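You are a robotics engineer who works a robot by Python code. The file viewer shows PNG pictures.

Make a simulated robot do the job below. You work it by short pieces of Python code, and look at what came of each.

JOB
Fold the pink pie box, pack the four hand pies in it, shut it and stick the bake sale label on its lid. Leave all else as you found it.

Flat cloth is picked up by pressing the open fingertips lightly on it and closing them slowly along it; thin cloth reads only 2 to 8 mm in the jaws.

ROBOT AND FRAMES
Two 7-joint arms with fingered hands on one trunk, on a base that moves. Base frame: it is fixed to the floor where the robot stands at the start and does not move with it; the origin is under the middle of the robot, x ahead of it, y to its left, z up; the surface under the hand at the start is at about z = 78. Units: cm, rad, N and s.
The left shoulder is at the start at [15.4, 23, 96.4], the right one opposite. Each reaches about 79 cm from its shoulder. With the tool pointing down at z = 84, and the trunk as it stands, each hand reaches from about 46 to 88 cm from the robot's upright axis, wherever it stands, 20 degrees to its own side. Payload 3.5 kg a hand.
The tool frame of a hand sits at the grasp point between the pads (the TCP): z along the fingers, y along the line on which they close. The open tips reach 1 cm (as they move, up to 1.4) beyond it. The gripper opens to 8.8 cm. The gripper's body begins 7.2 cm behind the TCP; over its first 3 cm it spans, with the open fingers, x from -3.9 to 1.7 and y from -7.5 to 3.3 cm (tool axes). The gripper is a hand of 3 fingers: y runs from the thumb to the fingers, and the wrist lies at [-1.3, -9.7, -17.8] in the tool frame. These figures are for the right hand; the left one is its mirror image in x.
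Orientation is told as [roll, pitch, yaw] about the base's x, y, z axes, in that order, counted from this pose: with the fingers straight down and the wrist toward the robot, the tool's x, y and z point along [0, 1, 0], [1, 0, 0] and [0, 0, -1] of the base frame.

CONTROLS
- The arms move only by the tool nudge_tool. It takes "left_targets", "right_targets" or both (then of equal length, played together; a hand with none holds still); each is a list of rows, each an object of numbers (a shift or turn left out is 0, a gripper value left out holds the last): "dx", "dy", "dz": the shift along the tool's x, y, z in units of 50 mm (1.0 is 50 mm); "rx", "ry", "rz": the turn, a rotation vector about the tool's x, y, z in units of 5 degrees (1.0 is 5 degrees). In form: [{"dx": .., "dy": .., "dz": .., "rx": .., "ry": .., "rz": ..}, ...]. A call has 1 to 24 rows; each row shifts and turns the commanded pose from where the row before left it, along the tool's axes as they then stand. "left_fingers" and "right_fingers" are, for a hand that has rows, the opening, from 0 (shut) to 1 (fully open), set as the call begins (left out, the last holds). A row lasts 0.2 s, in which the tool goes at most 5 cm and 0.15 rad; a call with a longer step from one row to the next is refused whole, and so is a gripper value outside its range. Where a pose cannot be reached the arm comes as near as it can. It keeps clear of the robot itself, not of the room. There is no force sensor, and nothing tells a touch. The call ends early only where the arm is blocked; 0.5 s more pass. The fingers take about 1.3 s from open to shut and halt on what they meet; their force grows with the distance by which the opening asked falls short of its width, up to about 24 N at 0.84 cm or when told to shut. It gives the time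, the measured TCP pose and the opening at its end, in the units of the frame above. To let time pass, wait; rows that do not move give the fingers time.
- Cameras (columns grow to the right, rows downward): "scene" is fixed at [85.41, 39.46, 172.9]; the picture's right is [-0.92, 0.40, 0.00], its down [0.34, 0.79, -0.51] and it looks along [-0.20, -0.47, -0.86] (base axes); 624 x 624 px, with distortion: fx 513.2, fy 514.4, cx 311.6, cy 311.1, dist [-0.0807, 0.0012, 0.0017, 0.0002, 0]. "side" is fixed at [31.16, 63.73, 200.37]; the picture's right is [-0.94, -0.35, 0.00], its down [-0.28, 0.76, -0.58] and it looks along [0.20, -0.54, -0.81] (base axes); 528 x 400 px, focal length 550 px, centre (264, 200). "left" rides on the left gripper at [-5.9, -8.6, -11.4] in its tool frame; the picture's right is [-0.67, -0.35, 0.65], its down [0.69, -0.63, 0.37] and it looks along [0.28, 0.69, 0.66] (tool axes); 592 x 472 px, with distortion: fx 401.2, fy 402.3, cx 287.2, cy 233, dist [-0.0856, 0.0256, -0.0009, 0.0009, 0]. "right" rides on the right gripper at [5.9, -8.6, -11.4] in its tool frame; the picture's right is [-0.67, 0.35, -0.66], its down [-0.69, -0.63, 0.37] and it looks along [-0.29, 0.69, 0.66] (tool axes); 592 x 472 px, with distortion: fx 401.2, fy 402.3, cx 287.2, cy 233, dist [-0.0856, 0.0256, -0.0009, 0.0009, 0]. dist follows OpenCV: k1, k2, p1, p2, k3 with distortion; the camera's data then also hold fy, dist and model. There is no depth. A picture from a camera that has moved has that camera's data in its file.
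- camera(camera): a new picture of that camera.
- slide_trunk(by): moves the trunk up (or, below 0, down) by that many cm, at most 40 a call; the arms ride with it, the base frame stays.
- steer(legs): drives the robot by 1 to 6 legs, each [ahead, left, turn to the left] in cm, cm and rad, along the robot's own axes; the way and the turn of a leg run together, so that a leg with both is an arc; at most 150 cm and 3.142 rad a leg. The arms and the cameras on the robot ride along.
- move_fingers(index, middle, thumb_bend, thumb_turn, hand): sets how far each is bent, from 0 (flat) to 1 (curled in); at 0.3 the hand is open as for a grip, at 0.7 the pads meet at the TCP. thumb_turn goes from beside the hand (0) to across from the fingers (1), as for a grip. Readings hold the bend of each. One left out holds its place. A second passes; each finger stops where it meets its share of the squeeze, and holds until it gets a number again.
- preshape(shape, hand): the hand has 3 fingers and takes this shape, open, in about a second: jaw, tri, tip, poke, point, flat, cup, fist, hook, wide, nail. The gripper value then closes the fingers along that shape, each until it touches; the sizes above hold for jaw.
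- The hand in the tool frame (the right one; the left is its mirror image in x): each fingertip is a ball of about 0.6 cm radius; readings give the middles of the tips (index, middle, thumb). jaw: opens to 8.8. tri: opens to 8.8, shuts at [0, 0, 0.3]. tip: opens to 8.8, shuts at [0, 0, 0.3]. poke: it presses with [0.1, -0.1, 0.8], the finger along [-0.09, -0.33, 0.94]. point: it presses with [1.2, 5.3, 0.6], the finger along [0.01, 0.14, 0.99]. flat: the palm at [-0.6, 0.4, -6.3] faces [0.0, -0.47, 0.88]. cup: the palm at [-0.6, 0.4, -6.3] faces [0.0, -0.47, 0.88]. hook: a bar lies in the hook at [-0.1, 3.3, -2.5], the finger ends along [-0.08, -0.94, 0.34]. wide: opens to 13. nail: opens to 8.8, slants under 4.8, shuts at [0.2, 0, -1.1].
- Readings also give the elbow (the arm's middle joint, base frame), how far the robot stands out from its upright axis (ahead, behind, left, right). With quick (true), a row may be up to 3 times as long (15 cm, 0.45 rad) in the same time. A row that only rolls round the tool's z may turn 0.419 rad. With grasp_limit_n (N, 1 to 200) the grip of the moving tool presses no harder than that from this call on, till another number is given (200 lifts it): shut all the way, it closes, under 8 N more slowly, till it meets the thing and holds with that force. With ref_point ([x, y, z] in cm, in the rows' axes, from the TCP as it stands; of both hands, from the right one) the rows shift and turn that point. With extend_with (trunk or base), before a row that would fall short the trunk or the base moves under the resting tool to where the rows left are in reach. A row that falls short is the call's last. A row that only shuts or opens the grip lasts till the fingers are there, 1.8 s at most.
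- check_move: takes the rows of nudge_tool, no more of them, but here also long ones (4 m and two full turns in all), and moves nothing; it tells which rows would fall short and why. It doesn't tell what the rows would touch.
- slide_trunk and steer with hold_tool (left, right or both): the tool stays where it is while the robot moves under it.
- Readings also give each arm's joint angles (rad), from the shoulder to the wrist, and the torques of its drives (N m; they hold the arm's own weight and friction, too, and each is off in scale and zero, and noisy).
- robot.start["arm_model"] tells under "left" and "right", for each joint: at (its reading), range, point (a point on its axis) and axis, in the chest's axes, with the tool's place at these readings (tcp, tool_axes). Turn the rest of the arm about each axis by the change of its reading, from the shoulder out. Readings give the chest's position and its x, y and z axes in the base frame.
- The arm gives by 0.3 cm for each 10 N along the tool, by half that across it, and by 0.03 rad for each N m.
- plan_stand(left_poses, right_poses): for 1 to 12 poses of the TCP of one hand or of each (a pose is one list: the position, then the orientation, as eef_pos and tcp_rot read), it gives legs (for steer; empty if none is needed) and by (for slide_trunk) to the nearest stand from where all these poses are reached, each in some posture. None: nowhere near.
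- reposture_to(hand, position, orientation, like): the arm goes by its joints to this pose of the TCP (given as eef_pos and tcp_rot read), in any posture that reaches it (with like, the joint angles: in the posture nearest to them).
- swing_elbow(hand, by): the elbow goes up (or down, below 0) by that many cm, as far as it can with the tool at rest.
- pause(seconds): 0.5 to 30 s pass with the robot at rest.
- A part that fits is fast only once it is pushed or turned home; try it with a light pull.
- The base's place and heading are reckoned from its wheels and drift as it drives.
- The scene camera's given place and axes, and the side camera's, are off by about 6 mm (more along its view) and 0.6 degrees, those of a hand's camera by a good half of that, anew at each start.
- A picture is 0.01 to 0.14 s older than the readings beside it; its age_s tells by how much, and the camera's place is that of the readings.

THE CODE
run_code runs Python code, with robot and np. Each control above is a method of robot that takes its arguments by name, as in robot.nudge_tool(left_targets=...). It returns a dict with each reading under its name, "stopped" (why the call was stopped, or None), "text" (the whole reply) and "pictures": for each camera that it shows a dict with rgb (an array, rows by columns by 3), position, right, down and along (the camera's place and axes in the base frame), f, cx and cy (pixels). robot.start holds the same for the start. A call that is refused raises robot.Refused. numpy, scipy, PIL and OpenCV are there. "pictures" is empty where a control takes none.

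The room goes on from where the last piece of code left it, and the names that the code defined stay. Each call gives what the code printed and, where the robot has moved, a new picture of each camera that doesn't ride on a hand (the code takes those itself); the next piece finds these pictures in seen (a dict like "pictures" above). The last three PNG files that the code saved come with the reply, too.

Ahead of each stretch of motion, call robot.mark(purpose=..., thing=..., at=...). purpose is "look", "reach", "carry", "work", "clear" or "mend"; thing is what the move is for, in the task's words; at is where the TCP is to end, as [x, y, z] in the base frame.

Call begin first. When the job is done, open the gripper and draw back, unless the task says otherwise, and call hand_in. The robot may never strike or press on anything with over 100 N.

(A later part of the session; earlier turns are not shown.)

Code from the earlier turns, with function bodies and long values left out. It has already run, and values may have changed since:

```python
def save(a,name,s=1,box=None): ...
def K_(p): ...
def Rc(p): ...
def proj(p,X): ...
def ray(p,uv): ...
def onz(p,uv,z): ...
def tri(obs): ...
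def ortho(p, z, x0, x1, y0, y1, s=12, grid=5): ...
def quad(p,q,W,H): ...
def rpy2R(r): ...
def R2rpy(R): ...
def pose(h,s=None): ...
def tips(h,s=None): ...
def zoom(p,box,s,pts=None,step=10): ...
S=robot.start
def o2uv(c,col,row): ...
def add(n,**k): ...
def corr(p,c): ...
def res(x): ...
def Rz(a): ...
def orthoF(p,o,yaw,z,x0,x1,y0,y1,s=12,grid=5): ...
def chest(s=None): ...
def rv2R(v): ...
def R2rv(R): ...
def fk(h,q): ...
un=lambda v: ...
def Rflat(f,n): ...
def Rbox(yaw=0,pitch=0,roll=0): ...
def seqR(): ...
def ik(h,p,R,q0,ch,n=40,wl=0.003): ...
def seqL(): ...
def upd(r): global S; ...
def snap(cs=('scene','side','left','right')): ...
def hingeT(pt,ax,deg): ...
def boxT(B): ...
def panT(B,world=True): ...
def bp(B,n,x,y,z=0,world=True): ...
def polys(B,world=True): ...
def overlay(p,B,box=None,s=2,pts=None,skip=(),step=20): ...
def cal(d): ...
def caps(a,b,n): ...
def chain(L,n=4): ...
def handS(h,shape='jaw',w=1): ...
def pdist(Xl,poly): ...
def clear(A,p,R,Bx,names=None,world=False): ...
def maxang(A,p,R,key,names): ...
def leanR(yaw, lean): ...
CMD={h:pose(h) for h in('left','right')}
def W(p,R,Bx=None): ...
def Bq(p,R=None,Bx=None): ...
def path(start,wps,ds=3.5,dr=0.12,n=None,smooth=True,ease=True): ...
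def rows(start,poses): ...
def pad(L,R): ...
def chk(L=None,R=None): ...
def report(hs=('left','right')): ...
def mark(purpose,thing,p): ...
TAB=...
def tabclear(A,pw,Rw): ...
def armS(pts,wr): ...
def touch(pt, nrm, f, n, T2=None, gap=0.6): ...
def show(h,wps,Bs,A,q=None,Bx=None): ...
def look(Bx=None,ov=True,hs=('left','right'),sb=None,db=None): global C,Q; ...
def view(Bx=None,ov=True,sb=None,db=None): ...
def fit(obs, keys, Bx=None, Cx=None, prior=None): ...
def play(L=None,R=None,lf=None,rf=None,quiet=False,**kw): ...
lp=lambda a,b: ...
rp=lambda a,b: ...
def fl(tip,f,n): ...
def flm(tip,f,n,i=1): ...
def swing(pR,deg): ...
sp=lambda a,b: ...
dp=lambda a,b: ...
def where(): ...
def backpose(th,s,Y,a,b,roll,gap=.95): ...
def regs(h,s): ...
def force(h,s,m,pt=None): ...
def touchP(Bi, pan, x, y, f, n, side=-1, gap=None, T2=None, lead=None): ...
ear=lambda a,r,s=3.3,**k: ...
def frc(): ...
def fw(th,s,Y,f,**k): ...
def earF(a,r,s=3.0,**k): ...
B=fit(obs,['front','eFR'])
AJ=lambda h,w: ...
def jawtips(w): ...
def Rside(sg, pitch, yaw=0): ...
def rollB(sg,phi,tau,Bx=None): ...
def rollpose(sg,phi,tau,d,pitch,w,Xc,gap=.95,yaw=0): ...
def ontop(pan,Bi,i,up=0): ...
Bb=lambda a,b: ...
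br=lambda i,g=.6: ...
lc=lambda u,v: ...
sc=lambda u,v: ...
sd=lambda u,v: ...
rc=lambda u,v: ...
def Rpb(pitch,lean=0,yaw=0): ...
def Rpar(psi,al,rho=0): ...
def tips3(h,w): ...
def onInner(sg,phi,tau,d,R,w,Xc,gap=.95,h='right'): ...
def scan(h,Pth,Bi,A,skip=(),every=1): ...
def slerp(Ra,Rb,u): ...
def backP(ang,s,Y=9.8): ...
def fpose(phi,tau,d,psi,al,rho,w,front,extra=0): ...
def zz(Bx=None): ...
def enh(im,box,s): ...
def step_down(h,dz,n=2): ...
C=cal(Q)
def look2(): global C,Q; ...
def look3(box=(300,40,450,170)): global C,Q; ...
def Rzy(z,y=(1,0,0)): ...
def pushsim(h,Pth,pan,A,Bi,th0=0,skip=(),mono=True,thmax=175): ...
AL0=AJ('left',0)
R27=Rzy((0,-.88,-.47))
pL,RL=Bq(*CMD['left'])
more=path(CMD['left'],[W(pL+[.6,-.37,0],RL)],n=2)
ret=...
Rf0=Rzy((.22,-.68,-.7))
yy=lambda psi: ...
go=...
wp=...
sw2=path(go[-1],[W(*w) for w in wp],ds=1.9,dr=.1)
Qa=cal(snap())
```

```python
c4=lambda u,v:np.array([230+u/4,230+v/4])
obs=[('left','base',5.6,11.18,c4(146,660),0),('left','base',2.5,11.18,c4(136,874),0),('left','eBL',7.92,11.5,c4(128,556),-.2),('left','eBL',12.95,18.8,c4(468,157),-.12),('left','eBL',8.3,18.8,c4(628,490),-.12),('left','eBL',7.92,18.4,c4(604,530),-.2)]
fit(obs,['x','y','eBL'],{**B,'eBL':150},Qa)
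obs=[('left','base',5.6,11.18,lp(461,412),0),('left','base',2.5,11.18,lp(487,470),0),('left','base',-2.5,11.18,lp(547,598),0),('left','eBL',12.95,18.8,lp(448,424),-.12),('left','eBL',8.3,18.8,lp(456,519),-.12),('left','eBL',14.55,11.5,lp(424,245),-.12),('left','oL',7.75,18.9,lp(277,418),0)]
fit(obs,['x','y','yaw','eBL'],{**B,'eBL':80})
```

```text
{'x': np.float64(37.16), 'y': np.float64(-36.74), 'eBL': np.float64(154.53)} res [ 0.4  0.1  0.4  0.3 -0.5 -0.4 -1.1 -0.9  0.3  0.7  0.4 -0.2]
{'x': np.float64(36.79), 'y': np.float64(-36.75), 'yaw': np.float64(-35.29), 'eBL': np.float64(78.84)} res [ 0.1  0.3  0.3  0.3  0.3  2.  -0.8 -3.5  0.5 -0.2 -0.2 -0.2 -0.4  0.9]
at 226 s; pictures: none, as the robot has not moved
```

```python
B['eBL']=79
wp=[(np.array([-7.4,17.2,4.7]),Rzy((0,-.5,-.87),yy(-58))),(np.array([-4.6,15.4,4.7]),Rzy((0,-.5,-.87),yy(-58))),(np.array([-3.1,12.6,4.7]),Rzy((-.03,-.5,-.87),yy(-58))),(np.array([-2.9,9.9,4.7]),Rzy((-.08,-.48,-.87),yy(-58))),(np.array([-4.4,8.0,4.7]),Rzy((-.15,-.46,-.87),yy(-58)))]
go=path(CMD['left'],[W(np.array([-1.5,18.5,6.2]),Rzy((.15,-.55,-.82),yy(-15))),W(np.array([-7.5,22,6.5]),Rzy((.05,-.5,-.86),yy(-40))),W(np.array([-10.9,20.3,5.4]),Rzy((0,-.5,-.87),yy(-55))),W(np.array([-10.5,17.2,4.8]),Rzy((0,-.5,-.87),yy(-58)))],ds=2.8)
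sw2=path(go[-1],[W(*w) for w in wp],ds=1.9,dr=.1)
pushsim('left',sw2[-6:],'eFL',AL0,B,th0=70)
r=chk(go+sw2,None)
if 'every row is in reach' in r:
    mark('work','front-left ear of the pie box',sw2[-1][0])
    play(go+sw2,None); frc(); B['eFL']=147; look()
```

```text
0 [-4.5 15.3  4.7] th 70 d 0.43 sph 7 [-13.9  16.2  -1.3] [('eBL', (3.08, 19)), ('oL', (3.56, 35))] tab 3.79 ik 0.0 [ 1.3  1.3 -0.8  2.   2.  -0.7  0.1]
1 [-3.6 13.7  4.7] th 88 d 0.19 sph 7 [-13.8  16.5  -1. ] [('eBL', (1.68, 19)), ('oL', (3.57, 35))] tab 3.8 ik 0.0 [ 1.3  1.3 -0.8  1.9  2.  -0.7  0.2]
2 [-2.9 12.   4.7] th 105 d 0.16 sph 7 [-13.7  17.2  -1. ] [('eBL', (1.5, 19)), ('oL', (3.58, 35))] tab 3.81 ik 0.0 [ 1.4  1.2 -0.8  1.9  2.  -0.8  0.2]
3 [-2.8 10.1  4.7] th 123 d 0.19 sph 11 [-12.2  17.   -1. ] [('eBL', (2.94, 21)), ('front', (3.3, 29))] tab 3.83 ik 0.0 [ 1.4  1.1 -0.8  1.8  2.  -0.8  0.3]
4 [-3.7  8.6  4.7] th 140 d 0.14 sph 11 [-12.2  17.   -0.9] [('front', (2.26, 27)), ('base', (3.62, 35))] tab 3.85 ik 0.0 [ 1.5  1.1 -0.9  1.8  2.  -0.8  0.4]
5 [-4.4  8.   4.7] th 150 d 0.18 sph 11 [-12.3  17.   -1. ] [('front', (1.65, 27)), ('base', (3.64, 35))] tab 3.87 ik 0.0 [ 1.5  1.1 -0.9  1.9  2.  -0.9  0.4]
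every row is in reach
left fingertips at the last pose, as now bent (base frame): [[37.4, -27.5, 83.1], [38.7, -28.1, 82.6], [38.2, -28.0, 83.2]]
EXTRA {"left joints allow a turn about the tool's z of": [1.396, -2.443]}
left tcp(box) [-4.37  8.1   4.73] err [0.03 0.1  0.03] rot [-0.1 -0.1 -0.2] w 0.01 bend [0.72, 0.71, 0.7, 1.0] 
   tips [[-4.86, 7.84, 4.73], [-3.44, 8.12, 4.23], [-3.95, 7.85, 4.85]] 
   q [1.738, 1.222, -1.218, 1.885, 2.101, -0.627, 0.26] tau [17.87, 4.17, 9.21, 0.03, 0.36, 0.29, 0.07] elbow [-22.  48.  18.]
right tcp(box) [ -0.05 -11.45   1.11] err [-0.21  0.09  0.66] rot [-0.4  0.7 -0.5] w 0.49 bend [0.7, 0.7, 0.67, 1.0] 
   tips [[-0.25, -10.83, 0.61], [0.81, -10.68, 1.38], [0.16, -12.4, 1.05]] 
   q [1.08, 0.695, -0.096, 1.888, 1.728, -1.848, -0.389] tau [0.97, 5.17, -1.88, -1.35, -0.71, -2.05, -0.29] elbow [-27. -33.  -1.]
F right (box axes) [  4.6  -1.  -20. ] F left [-3.5  6.2  6. ]
at 231 s; pictures: scene, side, a.png, b.png
```

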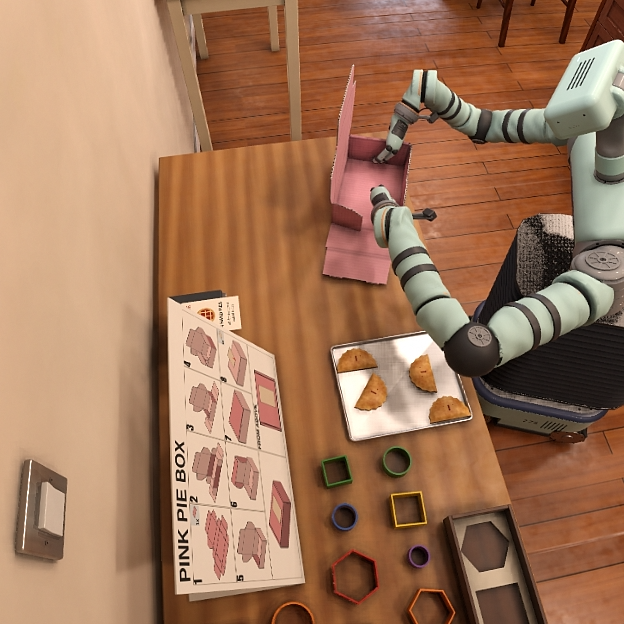

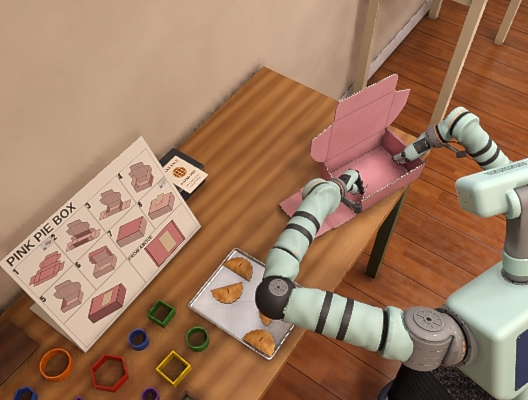

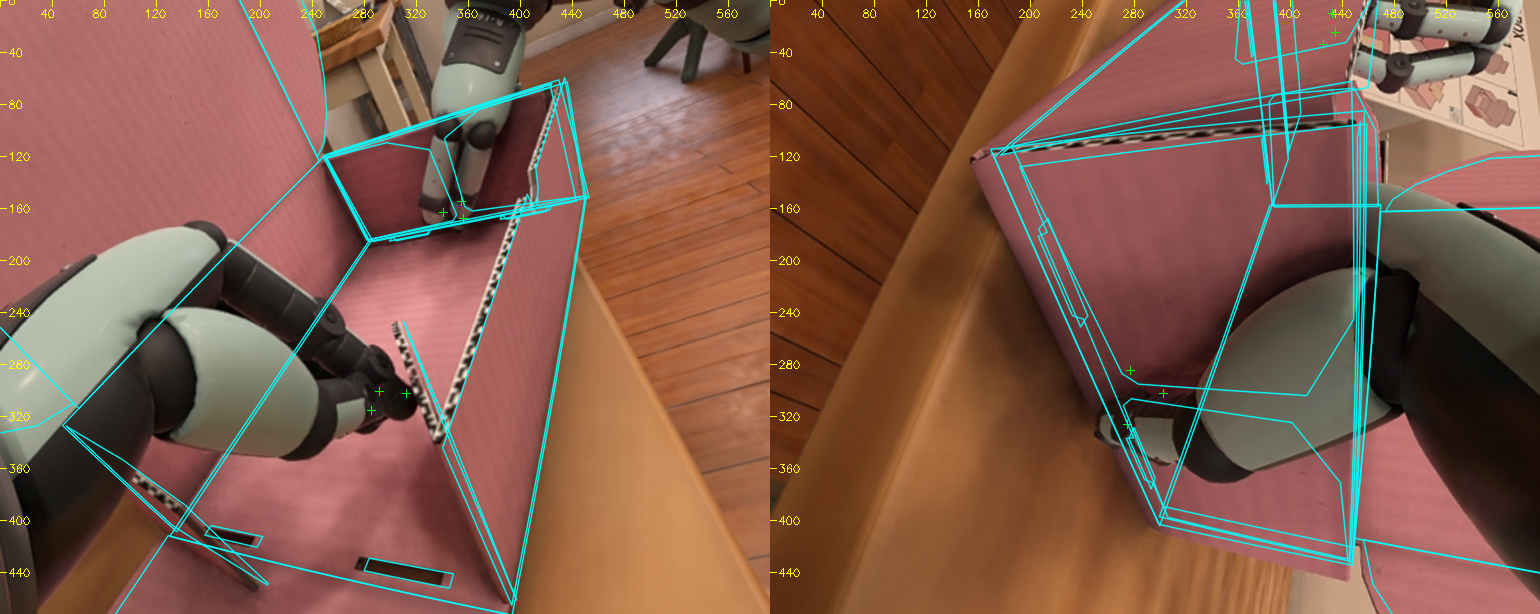

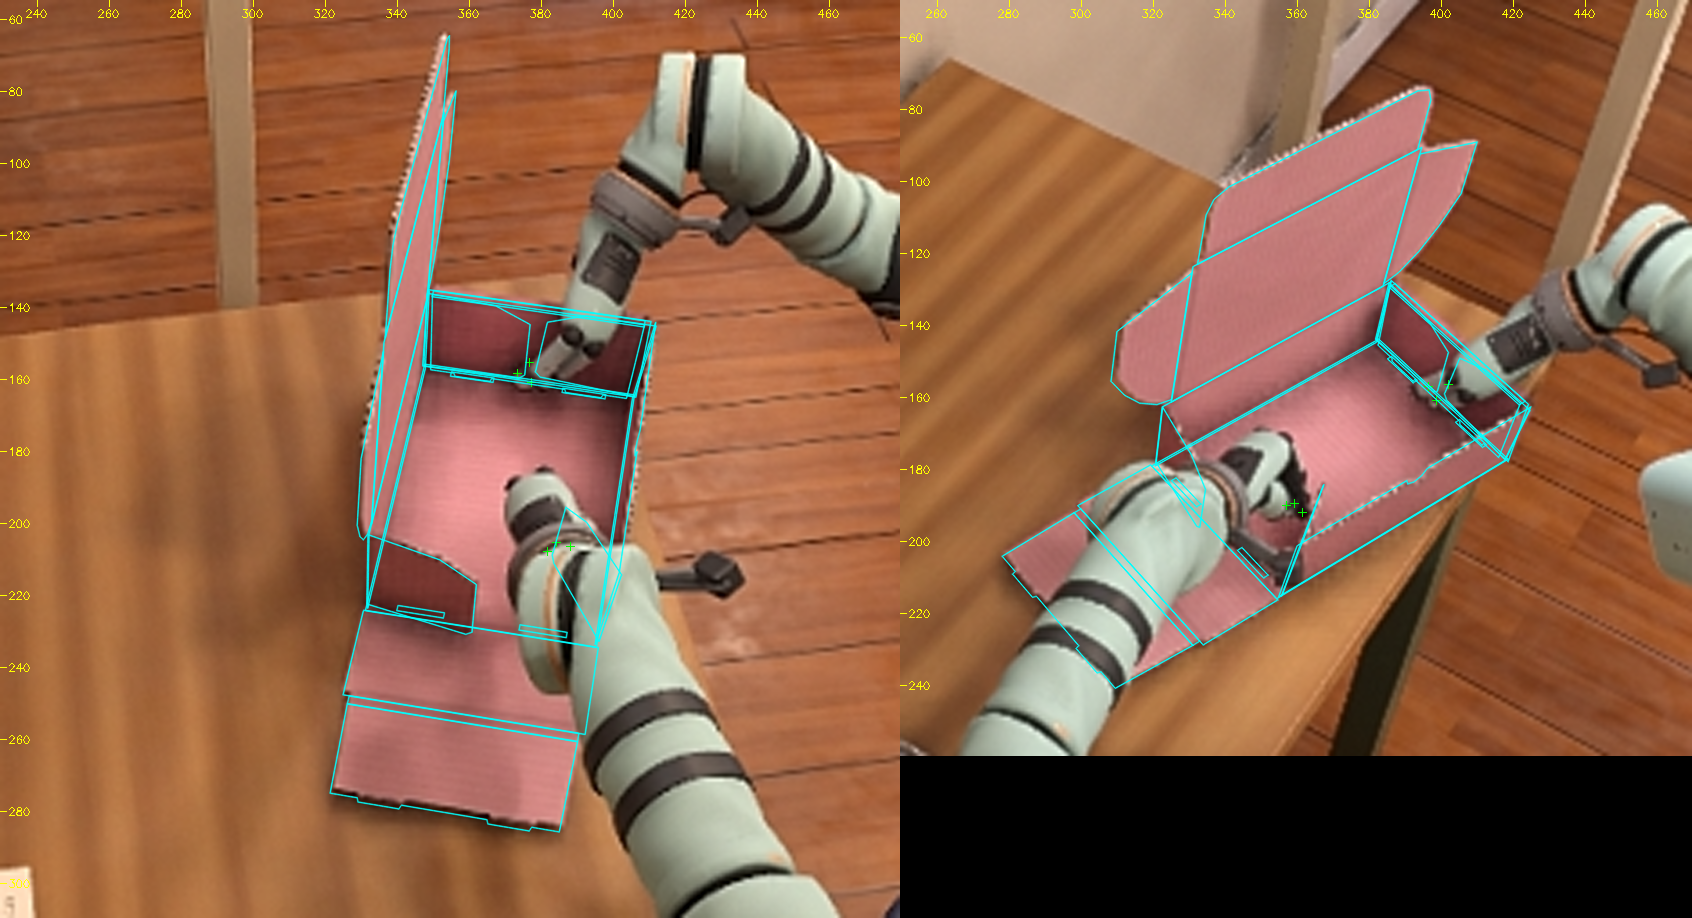

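```python
Rq=Rzy((0,-.5,-.87),yy(-58))
ret2=path(CMD['left'],[W(np.array([-2.9,9.9,4.7]),Rzy((-.08,-.48,-.87),yy(-58))),W(np.array([-3.0,12.6,4.7]),Rq),W(np.array([-3.4,15.0,4.9]),Rq)],ds=1.3,dr=.1)
toK0=path(ret2[-1],[W(np.array([-3,20,7]),slerp(Rq,R27,.3)),W(np.array([-1.5,27.5,7]),slerp(Rq,R27,.75)),W(np.array([-.5,30.5,3.8]),R27),W(np.array([-.5,29.5,2.0]),R27)],ds=3,dr=.125)
R_hold=CMD['right']
def tiltR(deg):
    p,R=Bq(*R_hold); c=np.array([0,-11.9,-.25]); M=rv2R(np.array([np.radians(deg),0,0])); return W(c+M@(p-c),M@R)
Lp=ret2+toK0; nL=len(Lp); Rp_=[R_hold]*(nL-5)+[tiltR(a) for a in (1,2.5,4,5.3,5.8)]
scan('left',toK0,{**B,'eFL':79},AL0); print(nL)
r=chk(Lp,Rp_)
if 'every row is in reach' in r:
    mark('reach','left side wall of the pie box',Lp[-1][0])
    play(Lp,Rp_); frc(); B['eFL']=79; look(db=(230,70,450,280))
```

```text
0 [-3.4 16.1  5.5] [('eFL', (1.89, 9)), ('eBL', (3.03, 19))] tab 4.63 ik 0.0 [ 1.5  1.4 -1.   1.9  2.2 -0.6 -0. ]
1 [-3.2 17.9  6.5] [('eFL', (3.82, 11)), ('eBL', (4.86, 21))] tab 5.6 ik 0.0 [ 1.4  1.5 -0.9  1.9  2.3 -0.6  0.1]
2 [-3.  19.7  7. ] [('eFL', (5.62, 11)), ('sL', (5.9, 35))] tab 6.13 ik 0.0 [ 1.3  1.5 -0.8  1.9  2.3 -0.6  0.1]
3 [-2.8 21.5  7. ] [('iL', (5.85, 23)), ('sL', (6.15, 23))] tab 6.08 ik 0.0 [ 1.2  1.5 -0.7  1.9  2.4 -0.6  0.2]
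4 [-2.4 23.4  7. ] [('iL', (5.77, 23)), ('sL', (6.87, 23))] tab 6.0 ik 0.0 [ 1.1  1.5 -0.6  1.9  2.4 -0.6  0.2]
5 [-2.1 25.2  7. ] [('iL', (5.7, 23)), ('sL', (7.94, 23))] tab 5.93 ik 0.0 [ 1.   1.5 -0.5  1.9  2.4 -0.6  0.3]
6 [-1.7 26.9  7. ] [('iL', (5.65, 23)), ('sL', (9.12, 23))] tab 5.86 ik 0.0 [ 0.9  1.5 -0.4  1.9  2.4 -0.7  0.4]
7 [-1.2 28.5  6.7] [('iL', (5.62, 23)), ('sL', (10.18, 23))] tab 5.47 ik 0.0 [ 0.8  1.5 -0.3  1.8  2.4 -0.7  0.5]
8 [-0.7 30.   5.2] [('iL', (5.03, 23)), ('sL', (10.71, 11))] tab 3.89 ik 0.0 [ 0.7  1.4 -0.2  1.8  2.3 -0.7  0.6]
9 [-0.5 30.3  3.2] [('iL', (3.9, 23)), ('sL', (10.16, 11))] tab 1.88 ik 0.0 [ 0.7  1.4 -0.2  1.8  2.2 -0.7  0.7]
10 [-0.5 29.5  2. ] [('iL', (2.66, 35)), ('sL', (9.05, 11))] tab 0.69 ik 0.0 [ 0.7  1.3 -0.2  1.8  2.2 -0.7  0.7]
18
every row is in reach
left fingertips at the last pose, as now bent (base frame): [[53.3, -12.6, 80.8], [54.0, -12.4, 79.5], [54.0, -12.5, 80.3]]
right fingertips at the last pose, as now bent (base frame): [[30.6, -45.9, 78.4], [31.5, -46.5, 79.2], [29.9, -47.4, 78.6]]
EXTRA {"left joints allow a turn about the tool's z of": [1.571, -1.92], "right joints allow a turn about the tool's z of": [2.094, -3.84]}
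left tcp(box) [-0.47 29.62  1.99] err [ 0.03  0.12 -0.01] rot [-0.1  0.1 -0. ] w 0.01 bend [0.72, 0.71, 0.7, 1.0] 
   tips [[-0.57, 29.2, 2.35], [-0.07, 29.8, 1.03], [-0.06, 29.65, 1.87]] 
   q [0.838, 1.574, -0.555, 1.822, 2.588, -0.457, 0.332] tau [11.38, 12.17, 9.12, -0.01, 0.34, 0.13, -0.06] elbow [-36.  57.  15.]
right tcp(box) [  0.08 -11.48   1.13] err [-0.08  0.14  0.65] rot [-0.4  0.5 -0.3] w 0.43 bend [0.7, 0.7, 0.67, 1.0] 
   tips [[-0.12, -10.81, 0.69], [0.94, -10.73, 1.48], [0.3, -12.42, 0.98]] 
   q [1.042, 0.672, -0.03, 1.881, 1.754, -1.796, -0.438] tau [1.55, 4.58, -1.36, -1.04, -0.99, -1.8, -0.3] elbow [-28. -33.  -3.]
F right (box axes) [  6.4   1.  -18.4] F left [-5.8  5.7  4.7]
at 235 s; pictures: scene, side, a.png, b.png
```

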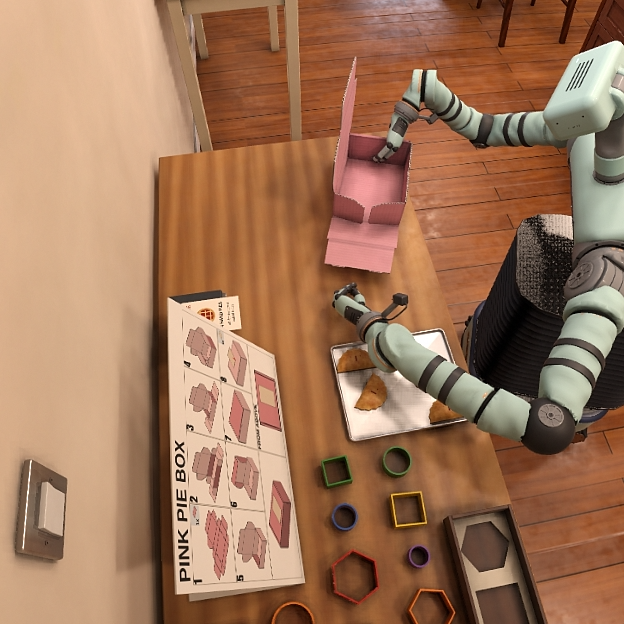

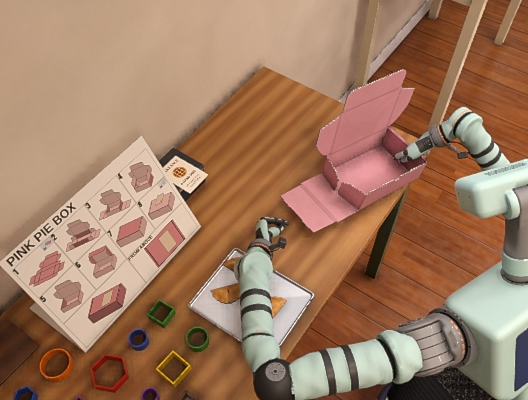

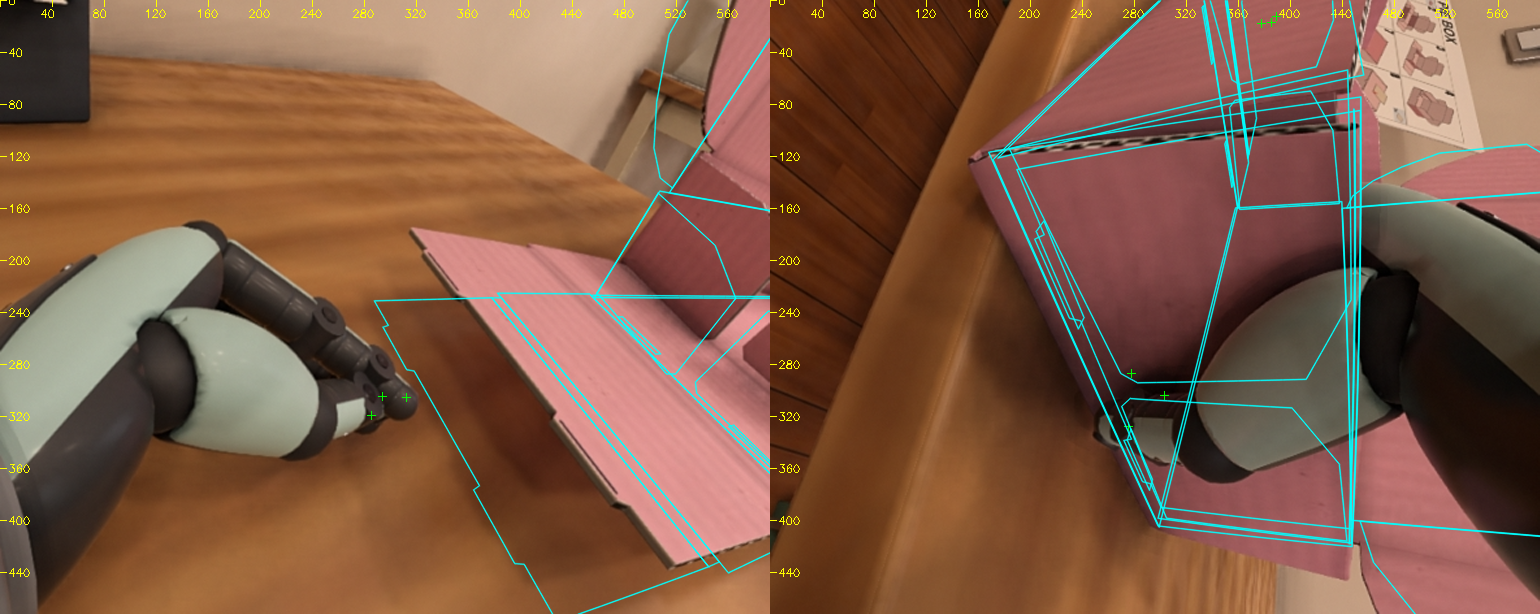

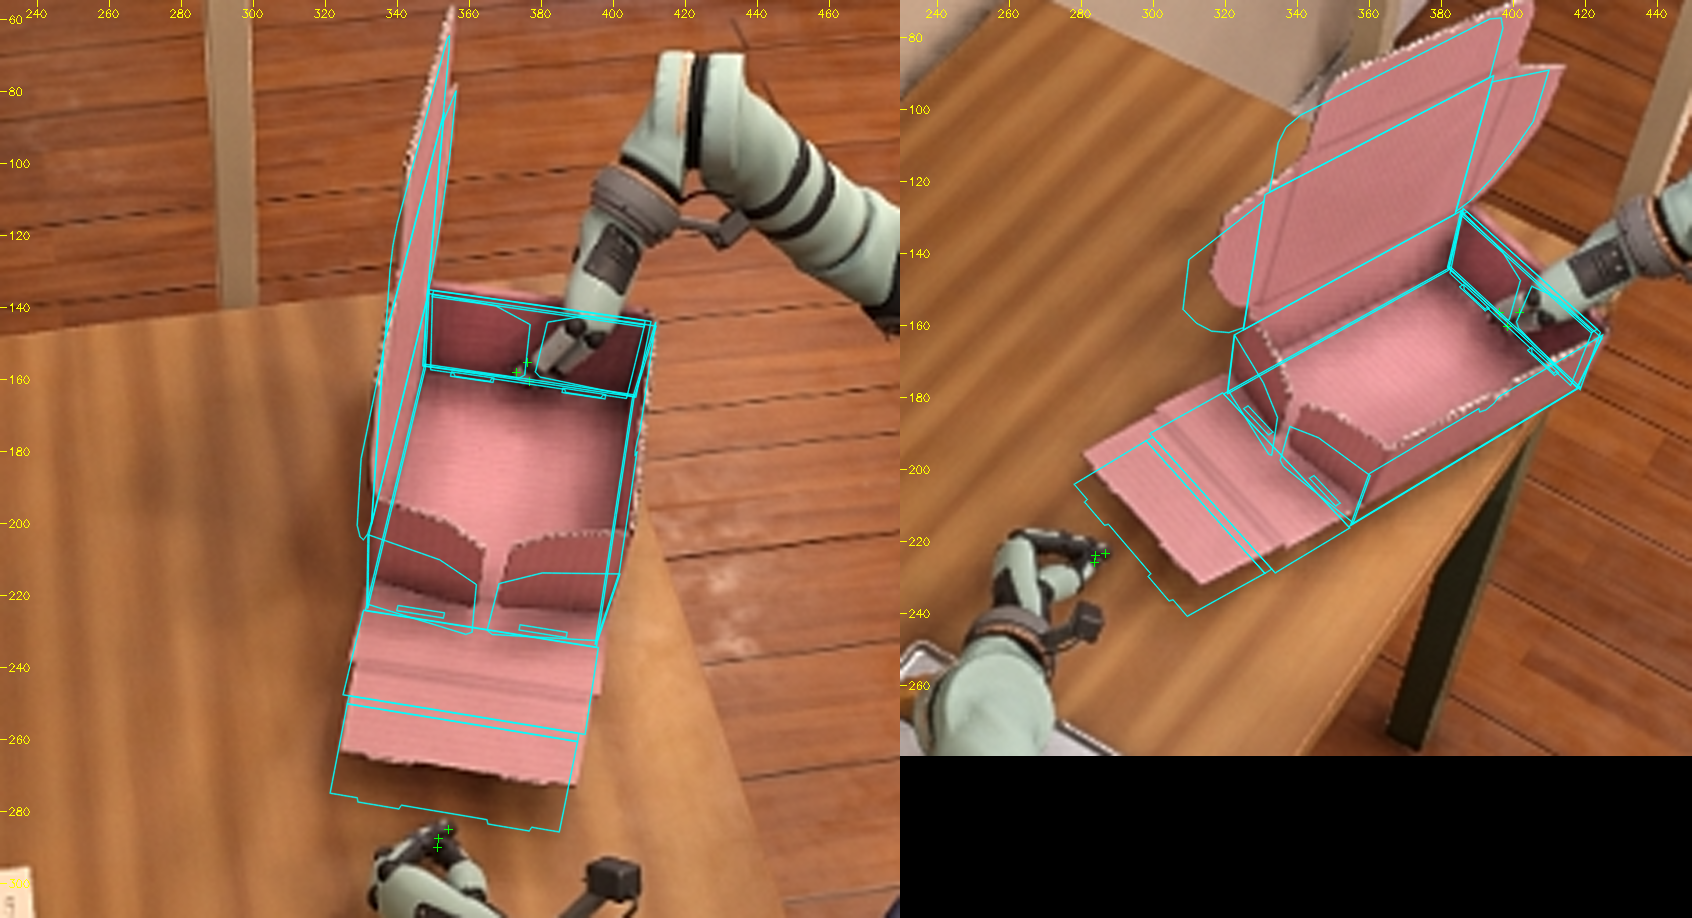

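```python
def Rleft(pitch,roll,lean=0):
    # roll 0: jaw axis along +X; roll 90: thumb below/outside (roll orientation). lean: wrist toward the front
    a=np.radians(pitch); z=np.array([0,-np.cos(a),-np.sin(a)]); up=np.array([0,-np.sin(a),np.cos(a)])
    y=np.cos(np.radians(roll))*np.array([1.,0,0])+np.sin(np.radians(roll))*up
    R=np.c_[np.cross(y,z),y,z]
    return rv2R(-y*np.radians(lean)*(-1))@R if lean else R
def underL(phi,tau,d,R,w,Xc,gap=.32):
    Bi=rollB(1,phi,tau); T=panT(Bi,False)['iL']; A=AJ('left',w); t=tips3('left',w)[:2].mean(0)
    n=-T[:3,2]; c=(T@[Xc,19.55+d,0,1])[:3]; p=c-R@t+n*2
    for _ in range(4):
        Xl=(p+A[:36,:3]@R.T-T[:3,3])@T[:3,:3]; ex=np.maximum(Xl[:,1]-26.5,0)+np.maximum(19.55-Xl[:,1],0); r=A[:36,3]
        ok=ex<r*.9; ok[[11,23]]=True
        dd=(-Xl[ok,2]-np.sqrt(np.maximum(r[ok]**2-ex[ok]**2,0))).min()-gap; p=p-n*dd
    return p,R
print(Rleft(90,90,32).round(2))
keys=[(20,6,5.0,28,8),(38,11,4.9,29,35),(56,16,4.7,31,65),(70,19,4.6,34,85)]
K=[underL(ph,ta,d,Rleft(pi_,ro),0,0.5) for ph,ta,d,pi_,ro in keys]
show('left',K,[rollB(1,k[0],k[1]) for k in keys],AL0)
keys2=[(80,22,4.6,38,90),(87,27,4.5,42,90),(89,42,4.6,47,90)]
K2=[underL(ph,ta,d,Rleft(pi_,ro),.7,0.8) for ph,ta,d,pi_,ro in keys2]
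show('left',K2,[rollB(1,k[0],k[1]) for k in keys2],AJ('left',.7))
```

```text
[[ 0.85  0.    0.53]
 [ 0.   -1.   -0.  ]
 [ 0.53  0.   -0.85]]
[-0.1 24.7  3.1] [('iL', (0.12, 6)), ('sL', (4.45, 11)), ('oL', (5.09, 11))] tab (1.87, 23) ik 0.0 [ 0.9  1.5 -0.6  1.9  2.3 -0.4  0.4]
[-0.1 22.7  7.3] [('iL', (0.12, 7)), ('sL', (4.49, 23)), ('oL', (5.11, 23))] tab (5.43, 42) ik 0.0 [ 0.8  1.1 -0.2  1.8  2.4 -0.7  0. ]
[ 0.1 19.  10.3] [('iL', (0.12, 7)), ('sL', (3.69, 35)), ('oL', (4.31, 35))] tab (6.75, 42) ik 0.0 [ 1.   0.8 -0.1  1.6  2.5 -1.2 -0.3]
[ 0.2 15.9 11.5] [('iL', (0.12, 11)), ('sL', (3.18, 35)), ('oL', (3.81, 35))] tab (8.65, 42) ik 0.0 [ 1.1  0.7  0.   1.5  2.5 -1.5 -0.5]
[ 0.6 15.4  9.5] [('iL', (0.12, 23)), ('oL', (3.81, 35)), ('sL', (3.81, 35))] tab (6.12, 35) ik 0.0 [ 1.2  0.8 -0.2  1.4  2.7 -1.4 -0.7]
[ 0.6 13.6  9.6] [('iL', (0.12, 23)), ('eBL', (2.69, 35)), ('eFL', (2.88, 35))] tab (6.33, 35) ik 0.0 [ 1.2  0.7 -0.2  1.4  2.5 -1.5 -0.5]
[ 0.6 12.2  9.4] [('iL', (0.12, 23)), ('eBL', (1.6, 35)), ('eFL', (1.88, 35))] tab (6.34, 35) ik 0.0 [ 1.3  0.7 -0.2  1.4  2.4 -1.6 -0.4]
at 235 s; pictures: none, as the robot has not moved
```

```python
La=path(CMD['left'],[W(np.array([-.1,25.3,2.1]),R27)],n=3)
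Lb=path(La[-1],[W(*K[0]),W(*K[1]),W(*K[2])],ds=1.1,dr=.11)
Lp=La+Lb; angs=[5.8]*3+[5,3.5,2,.7,0]+[0]*30; Rp_=[tiltR(a) for a in angs[:len(Lp)]]
print(len(Lp))
r=chk(Lp,Rp_)
if 'every row is in reach' in r:
    mark('work','left side wall of the pie box',Lp[-1][0])
    play(Lp,Rp_); frc(); B.update(oL=56,sL=8,iL=8,eFL=88,eBL=88); look(db=(230,70,450,280))
```

```text
15
every row is in reach
left fingertips at the last pose, as now bent (base frame): [[47.4, -21.1, 88.7], [48.6, -22.0, 88.6], [48.0, -21.5, 89.0]]
right fingertips at the last pose, as now bent (base frame): [[30.6, -45.8, 78.3], [31.5, -46.4, 79.1], [30.0, -47.3, 78.6]]
STOPPED: stopped in row 11 (left hand): the arm was blocked; the commanded pose is now the measured one
EXTRA {"left joints allow a turn about the tool's z of": [1.222, -2.443], "right joints allow a turn about the tool's z of": [2.269, -3.84], 'stopped in row 11 (left hand)': 'the arm was blocked; the commanded pose is now the measured one'}
left tcp(box) [-0.11 23.06  7.19] err [0. 0. 0.] rot [0. 0. 0.] w 0.01 bend [0.72, 0.71, 0.7, 1.0] 
   tips [[-0.5, 22.78, 7.3], [0.74, 23.07, 6.57], [0.29, 22.98, 7.29]] 
   q [0.833, 1.215, -0.257, 1.775, 2.498, -0.665, -0.045] tau [12.76, 7.88, 10.97, 1.42, -0.33, -0.14, 0.58] elbow [-33.  54.   5.]
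right tcp(box) [  0.03 -11.49   1.16] err [0. 0. 0.] rot [0. 0. 0.] w 0.42 bend [0.7, 0.7, 0.67, 1.0] 
   tips [[-0.18, -10.86, 0.66], [0.88, -10.71, 1.45], [0.07, -12.5, 0.96]] 
   q [1.079, 0.7, -0.089, 1.89, 1.738, -1.836, -0.407] tau [8.11, 5.72, 1.93, 1.07, -0.48, -0.69, -0.16] elbow [-27. -33.  -2.]
F right (box axes) [ 2.9 -1.  -6.9] F left [-5.8  7.   2.2]
at 238 s; pictures: scene, side, a.png, b.png
```

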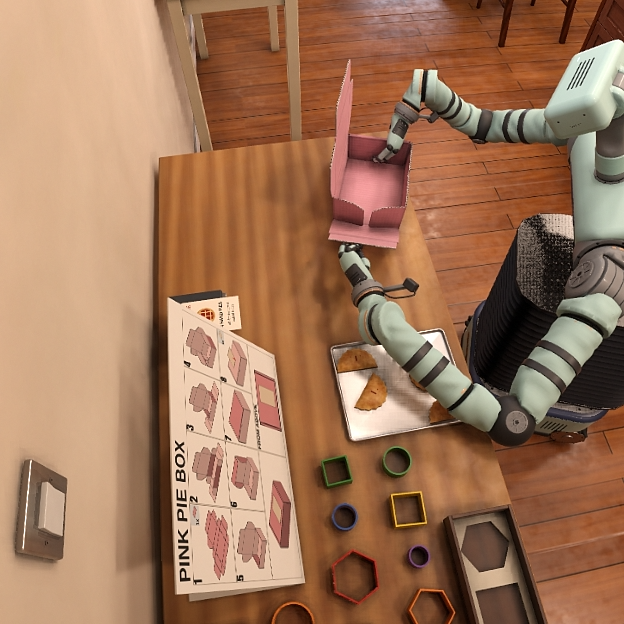

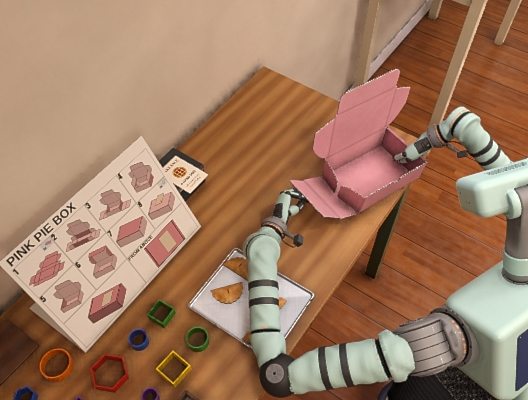

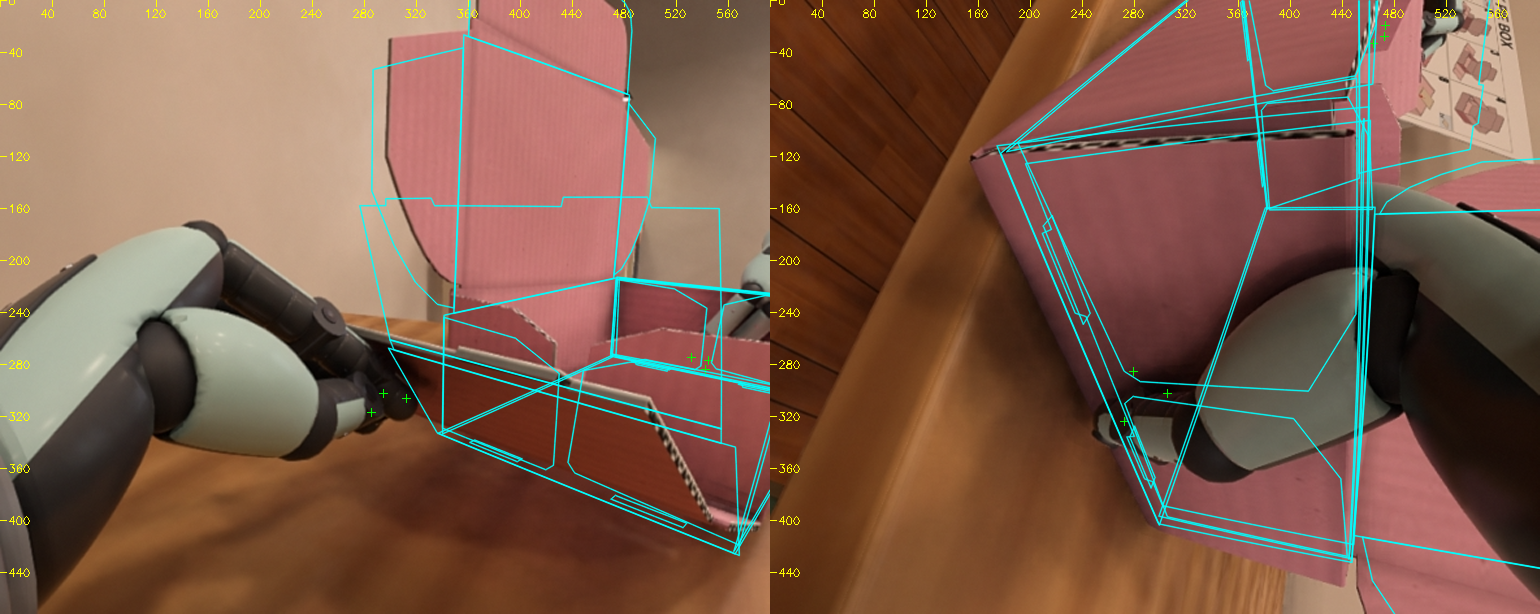

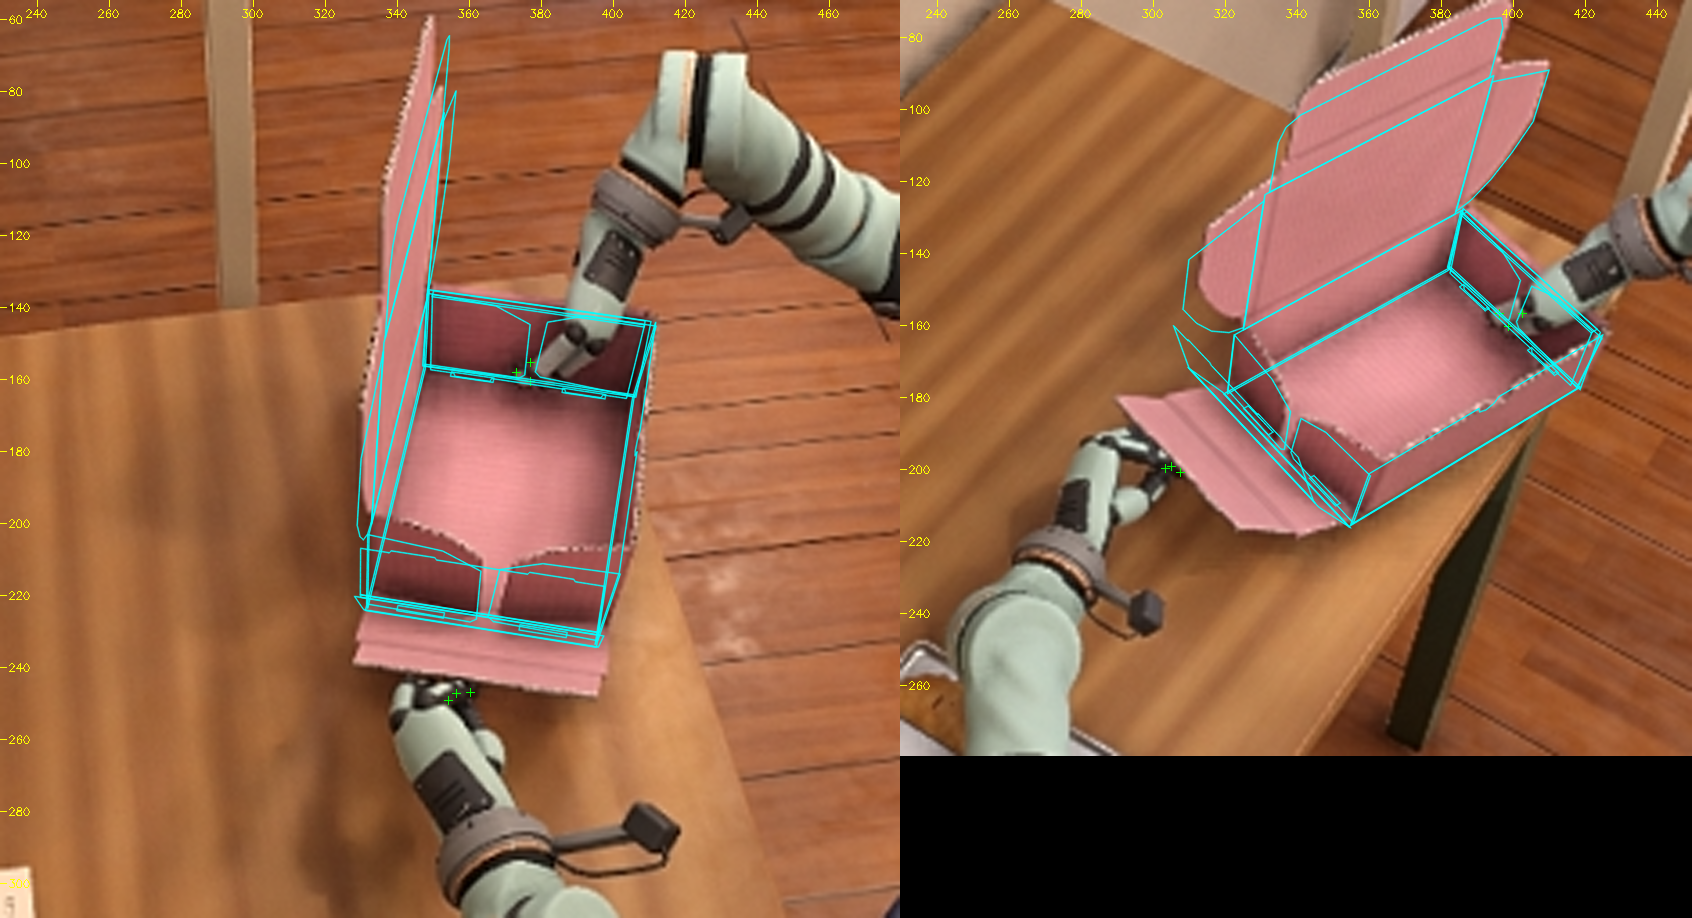

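```python
print(S['left_elbow'],S['text'][:300]); 
q=np.array(S['left_joint angles']); pts=ik('left',*pose('left'),q,chest(),n=1)[3]; print(pts.round(1)); print(np.array(TAB).round(1))
print([k for k in robot.start['pictures']])
a=overlay(C['scene'],None,(320,310,560,470),3.7,None); b=overlay(cal(robot.start['pictures'])['scene'] if len(robot.start['pictures'])>3 else robot.start['pictures']['scene'],None,(320,310,560,470),3.7,None)
c=overlay(C['side'],None,(170,230,410,400),3.7,None); d=overlay(robot.start['pictures']['side'],None,(170,230,410,400),3.7,None)
save(np.vstack([np.hstack([a,b]),np.hstack([c,d])]),'a.png')
```

```text
[41.39, 26.58, 83.64] time: 238.0
left_eef_pos: [50.16, -17.97, 85.64]
left_tcp_rot: [-0.984, -0.51, -0.932]
left_width: 0.01
left_shape: jaw
left_bend: [0.72, 0.71, 0.7, 1.0]
left_fingertips: [[-0.41, -0.19, 0.19], [0.93, 0.4, 0.29], [0.12, 0.41, 0.02]]
left_joint angles: [0.833, 1.215, -0.257, 1.775, 2.498, -0.665, -0.
[[10.1  9.9 93.5]
 [15.3 14.2 93.5]
 [22.6 18.7 90.5]
 [41.1 26.7 84. ]
 [47.2 19.4 85. ]
 [54.7  1.9 88.9]
 [54.2 -3.5 88.4]]
[[ 22.3 -55.7]
 [ 81.8 -71.1]
 [117.   64.3]
 [ 57.5  79.8]]
['scene', 'right', 'left', 'side']
at 238 s; pictures: a.png
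```

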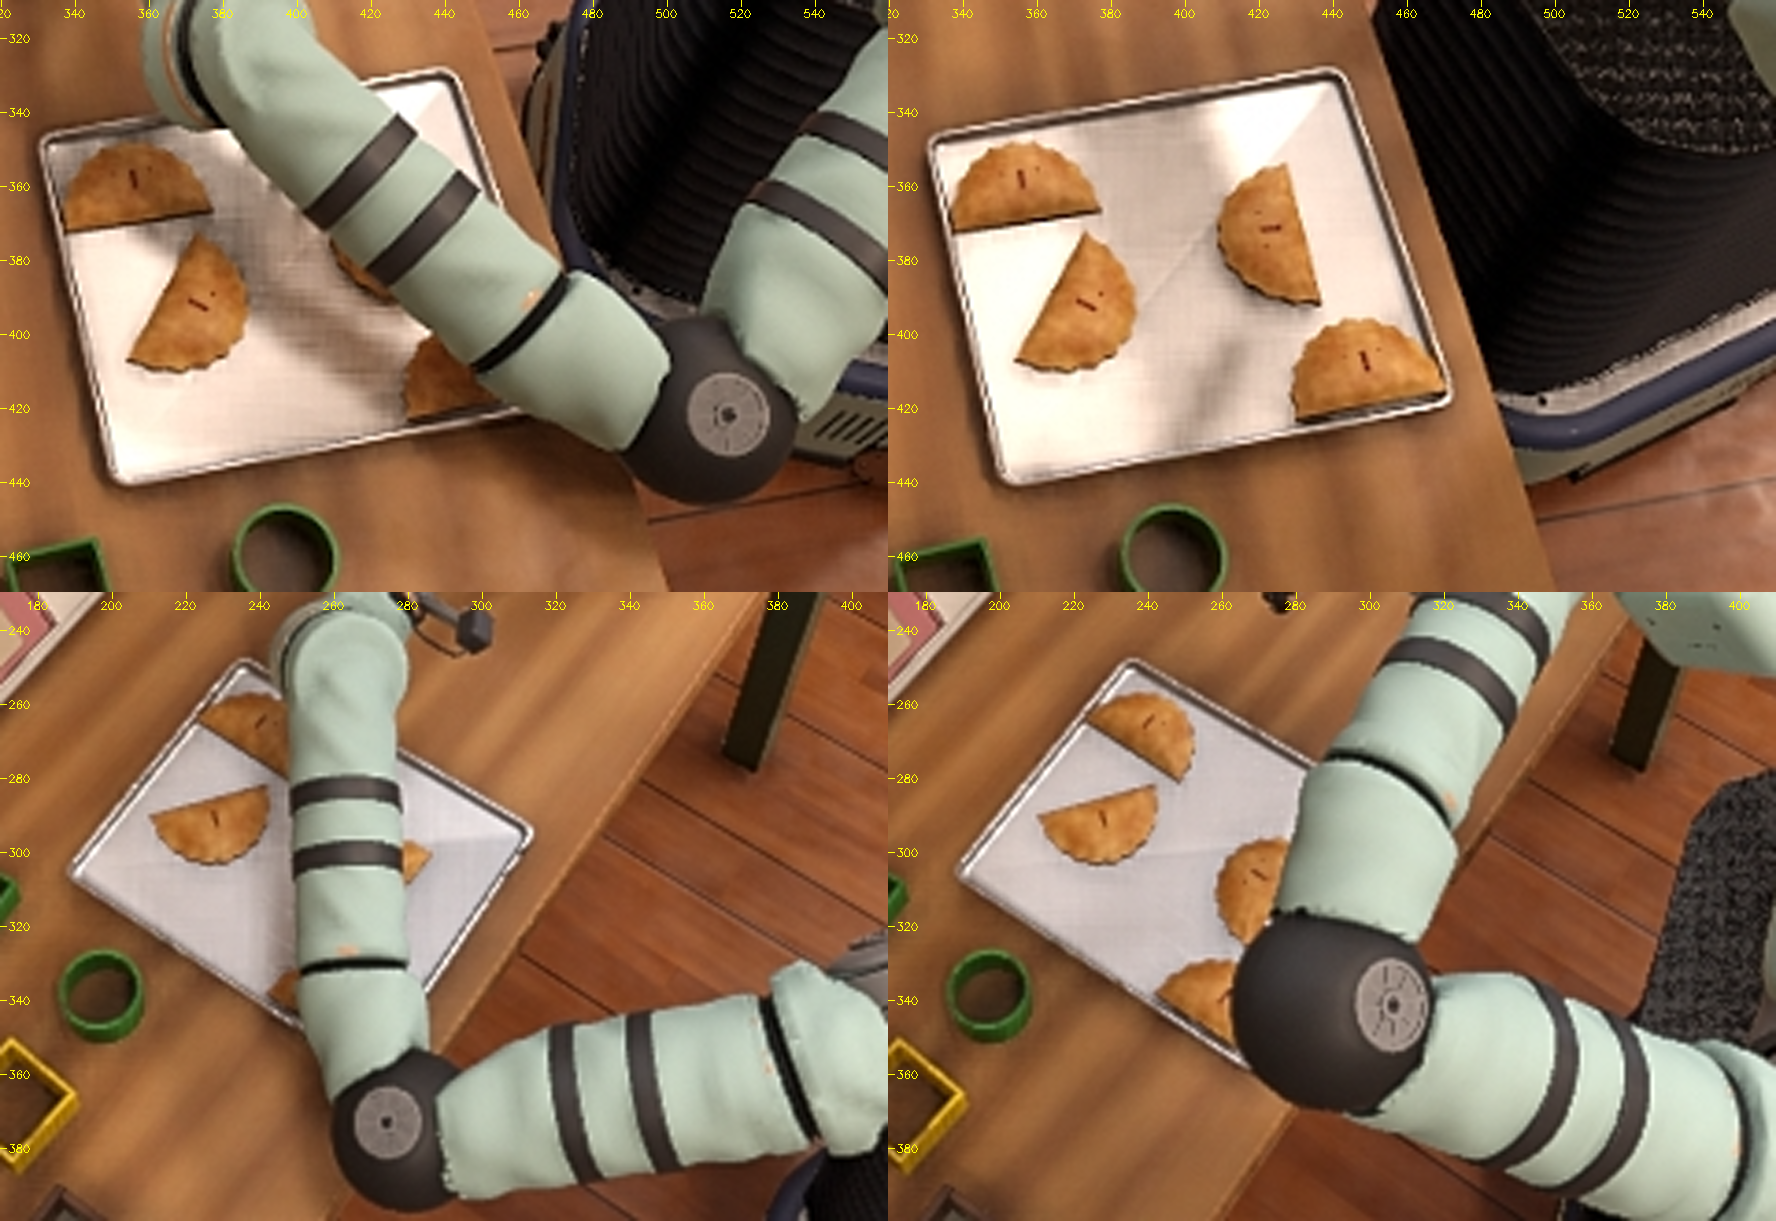

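```python
DB2=(230,70,450,280)
dq=lambda u,v:np.array([230+(u-900)/3.6,70+v/3.6])
obs=[('scene','iL',7.1,26.5,sp(354,661)),('scene','iL',-7.1,26.5,sp(598,694)),('side','iL',7.1,26.5,dq(1118,397)),('side','iL',-7.1,26.5,dq(1240,527)),('side','oL',-7.75,18.9,dq(1303,535)),('scene','oL',-7.75,18.9,sp(607,674)),
('left','iL',-7.1,26.5,lp(650,401)),('left','iL',-7.35,19.55,lp(712,520)),('side','front',-14.75,11.5,dq(1388,458)),('scene','front',-14.75,11.5,sp(633,545)),('scene','front',-14.75,-11.5,sp(656,318)),('side','front',-14.75,-11.5,dq(1610,330)),
('left','flL',26.8,17,lp(390,39)),('side','flR',26.8,-17,dq(1549,62)),('scene','flR',26.8,-17,sp(442,87)),('left','eBL',12.95,18.8,lp(555,343)),('left','eBL',14.2,16.3,lp(516,310)),('left','eFL',-12.95,18.8,lp(591,346)),('left','eFL',-14.2,16.3,lp(663,329)),('left','back',14.6,11.5,lp(450,295)),('right','oR',-7.75,-11.8,rp(972,159),-.15),('right','oR',-7.75,-18.9,rp(1352,131),-.2)]
B2=fit(obs,['x','y','z','yaw','rx','front','back','lid','eFL','eBL','oL','iL'],{**B,'oL':18,'sL':12,'iL':12,'eFL':82,'eBL':82})
view(B2,db=DB2)
def elbows(h,Pth,q=None):
    q=np.array(S[h+'_joint angles']) if q is None else q; o=[]
    for pw,Rw in Pth:
        q,e1,_,pts=ik(h,pw,Rw,q,chest()); o.append((round(float(pts[3][2]),1),round(float(pts[4][2]),1)))
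    return o
print(elbows('left',Lb))
```

```text
{'x': np.float64(36.52), 'y': np.float64(-37.05), 'z': np.float64(79.0), 'yaw': np.float64(-34.24), 'rx': np.float64(3.65), 'front': np.float64(85.87), 'back': np.float64(86.81), 'lid': np.float64(1.35), 'eFL': np.float64(78.07), 'eBL': np.float64(77.12), 'oL': np.float64(22.14), 'iL': np.float64(4.87)} res [-0.8 -0.  -0.7  1.8 -2.1 -1.5 -1.2 -0.  -2.6  0.4 -0.9  2.   3.3 -0.2
  0.  -1.8 -1.5  1.2 -0.7  1.5  1.  -1.4  0.4  0.4  0.   0.9  0.7 -1.6
  0.7 -2.   0.  -0.4 -0.1 -0.5  0.6  0.1 -0.7  0.6  1.4 -0.8 -0.6 -0.7
 -0.5  1.3]
[(90.6, 89.5), (88.1, 87.6), (85.6, 85.8), (83.3, 84.2), (81.2, 82.8), (79.4, 81.5), (77.9, 80.4), (76.7, 79.6), (75.8, 78.9), (75.2, 78.5), (74.8, 78.3), (74.5, 78.1)]
at 238 s; pictures: a.png, b.png
```

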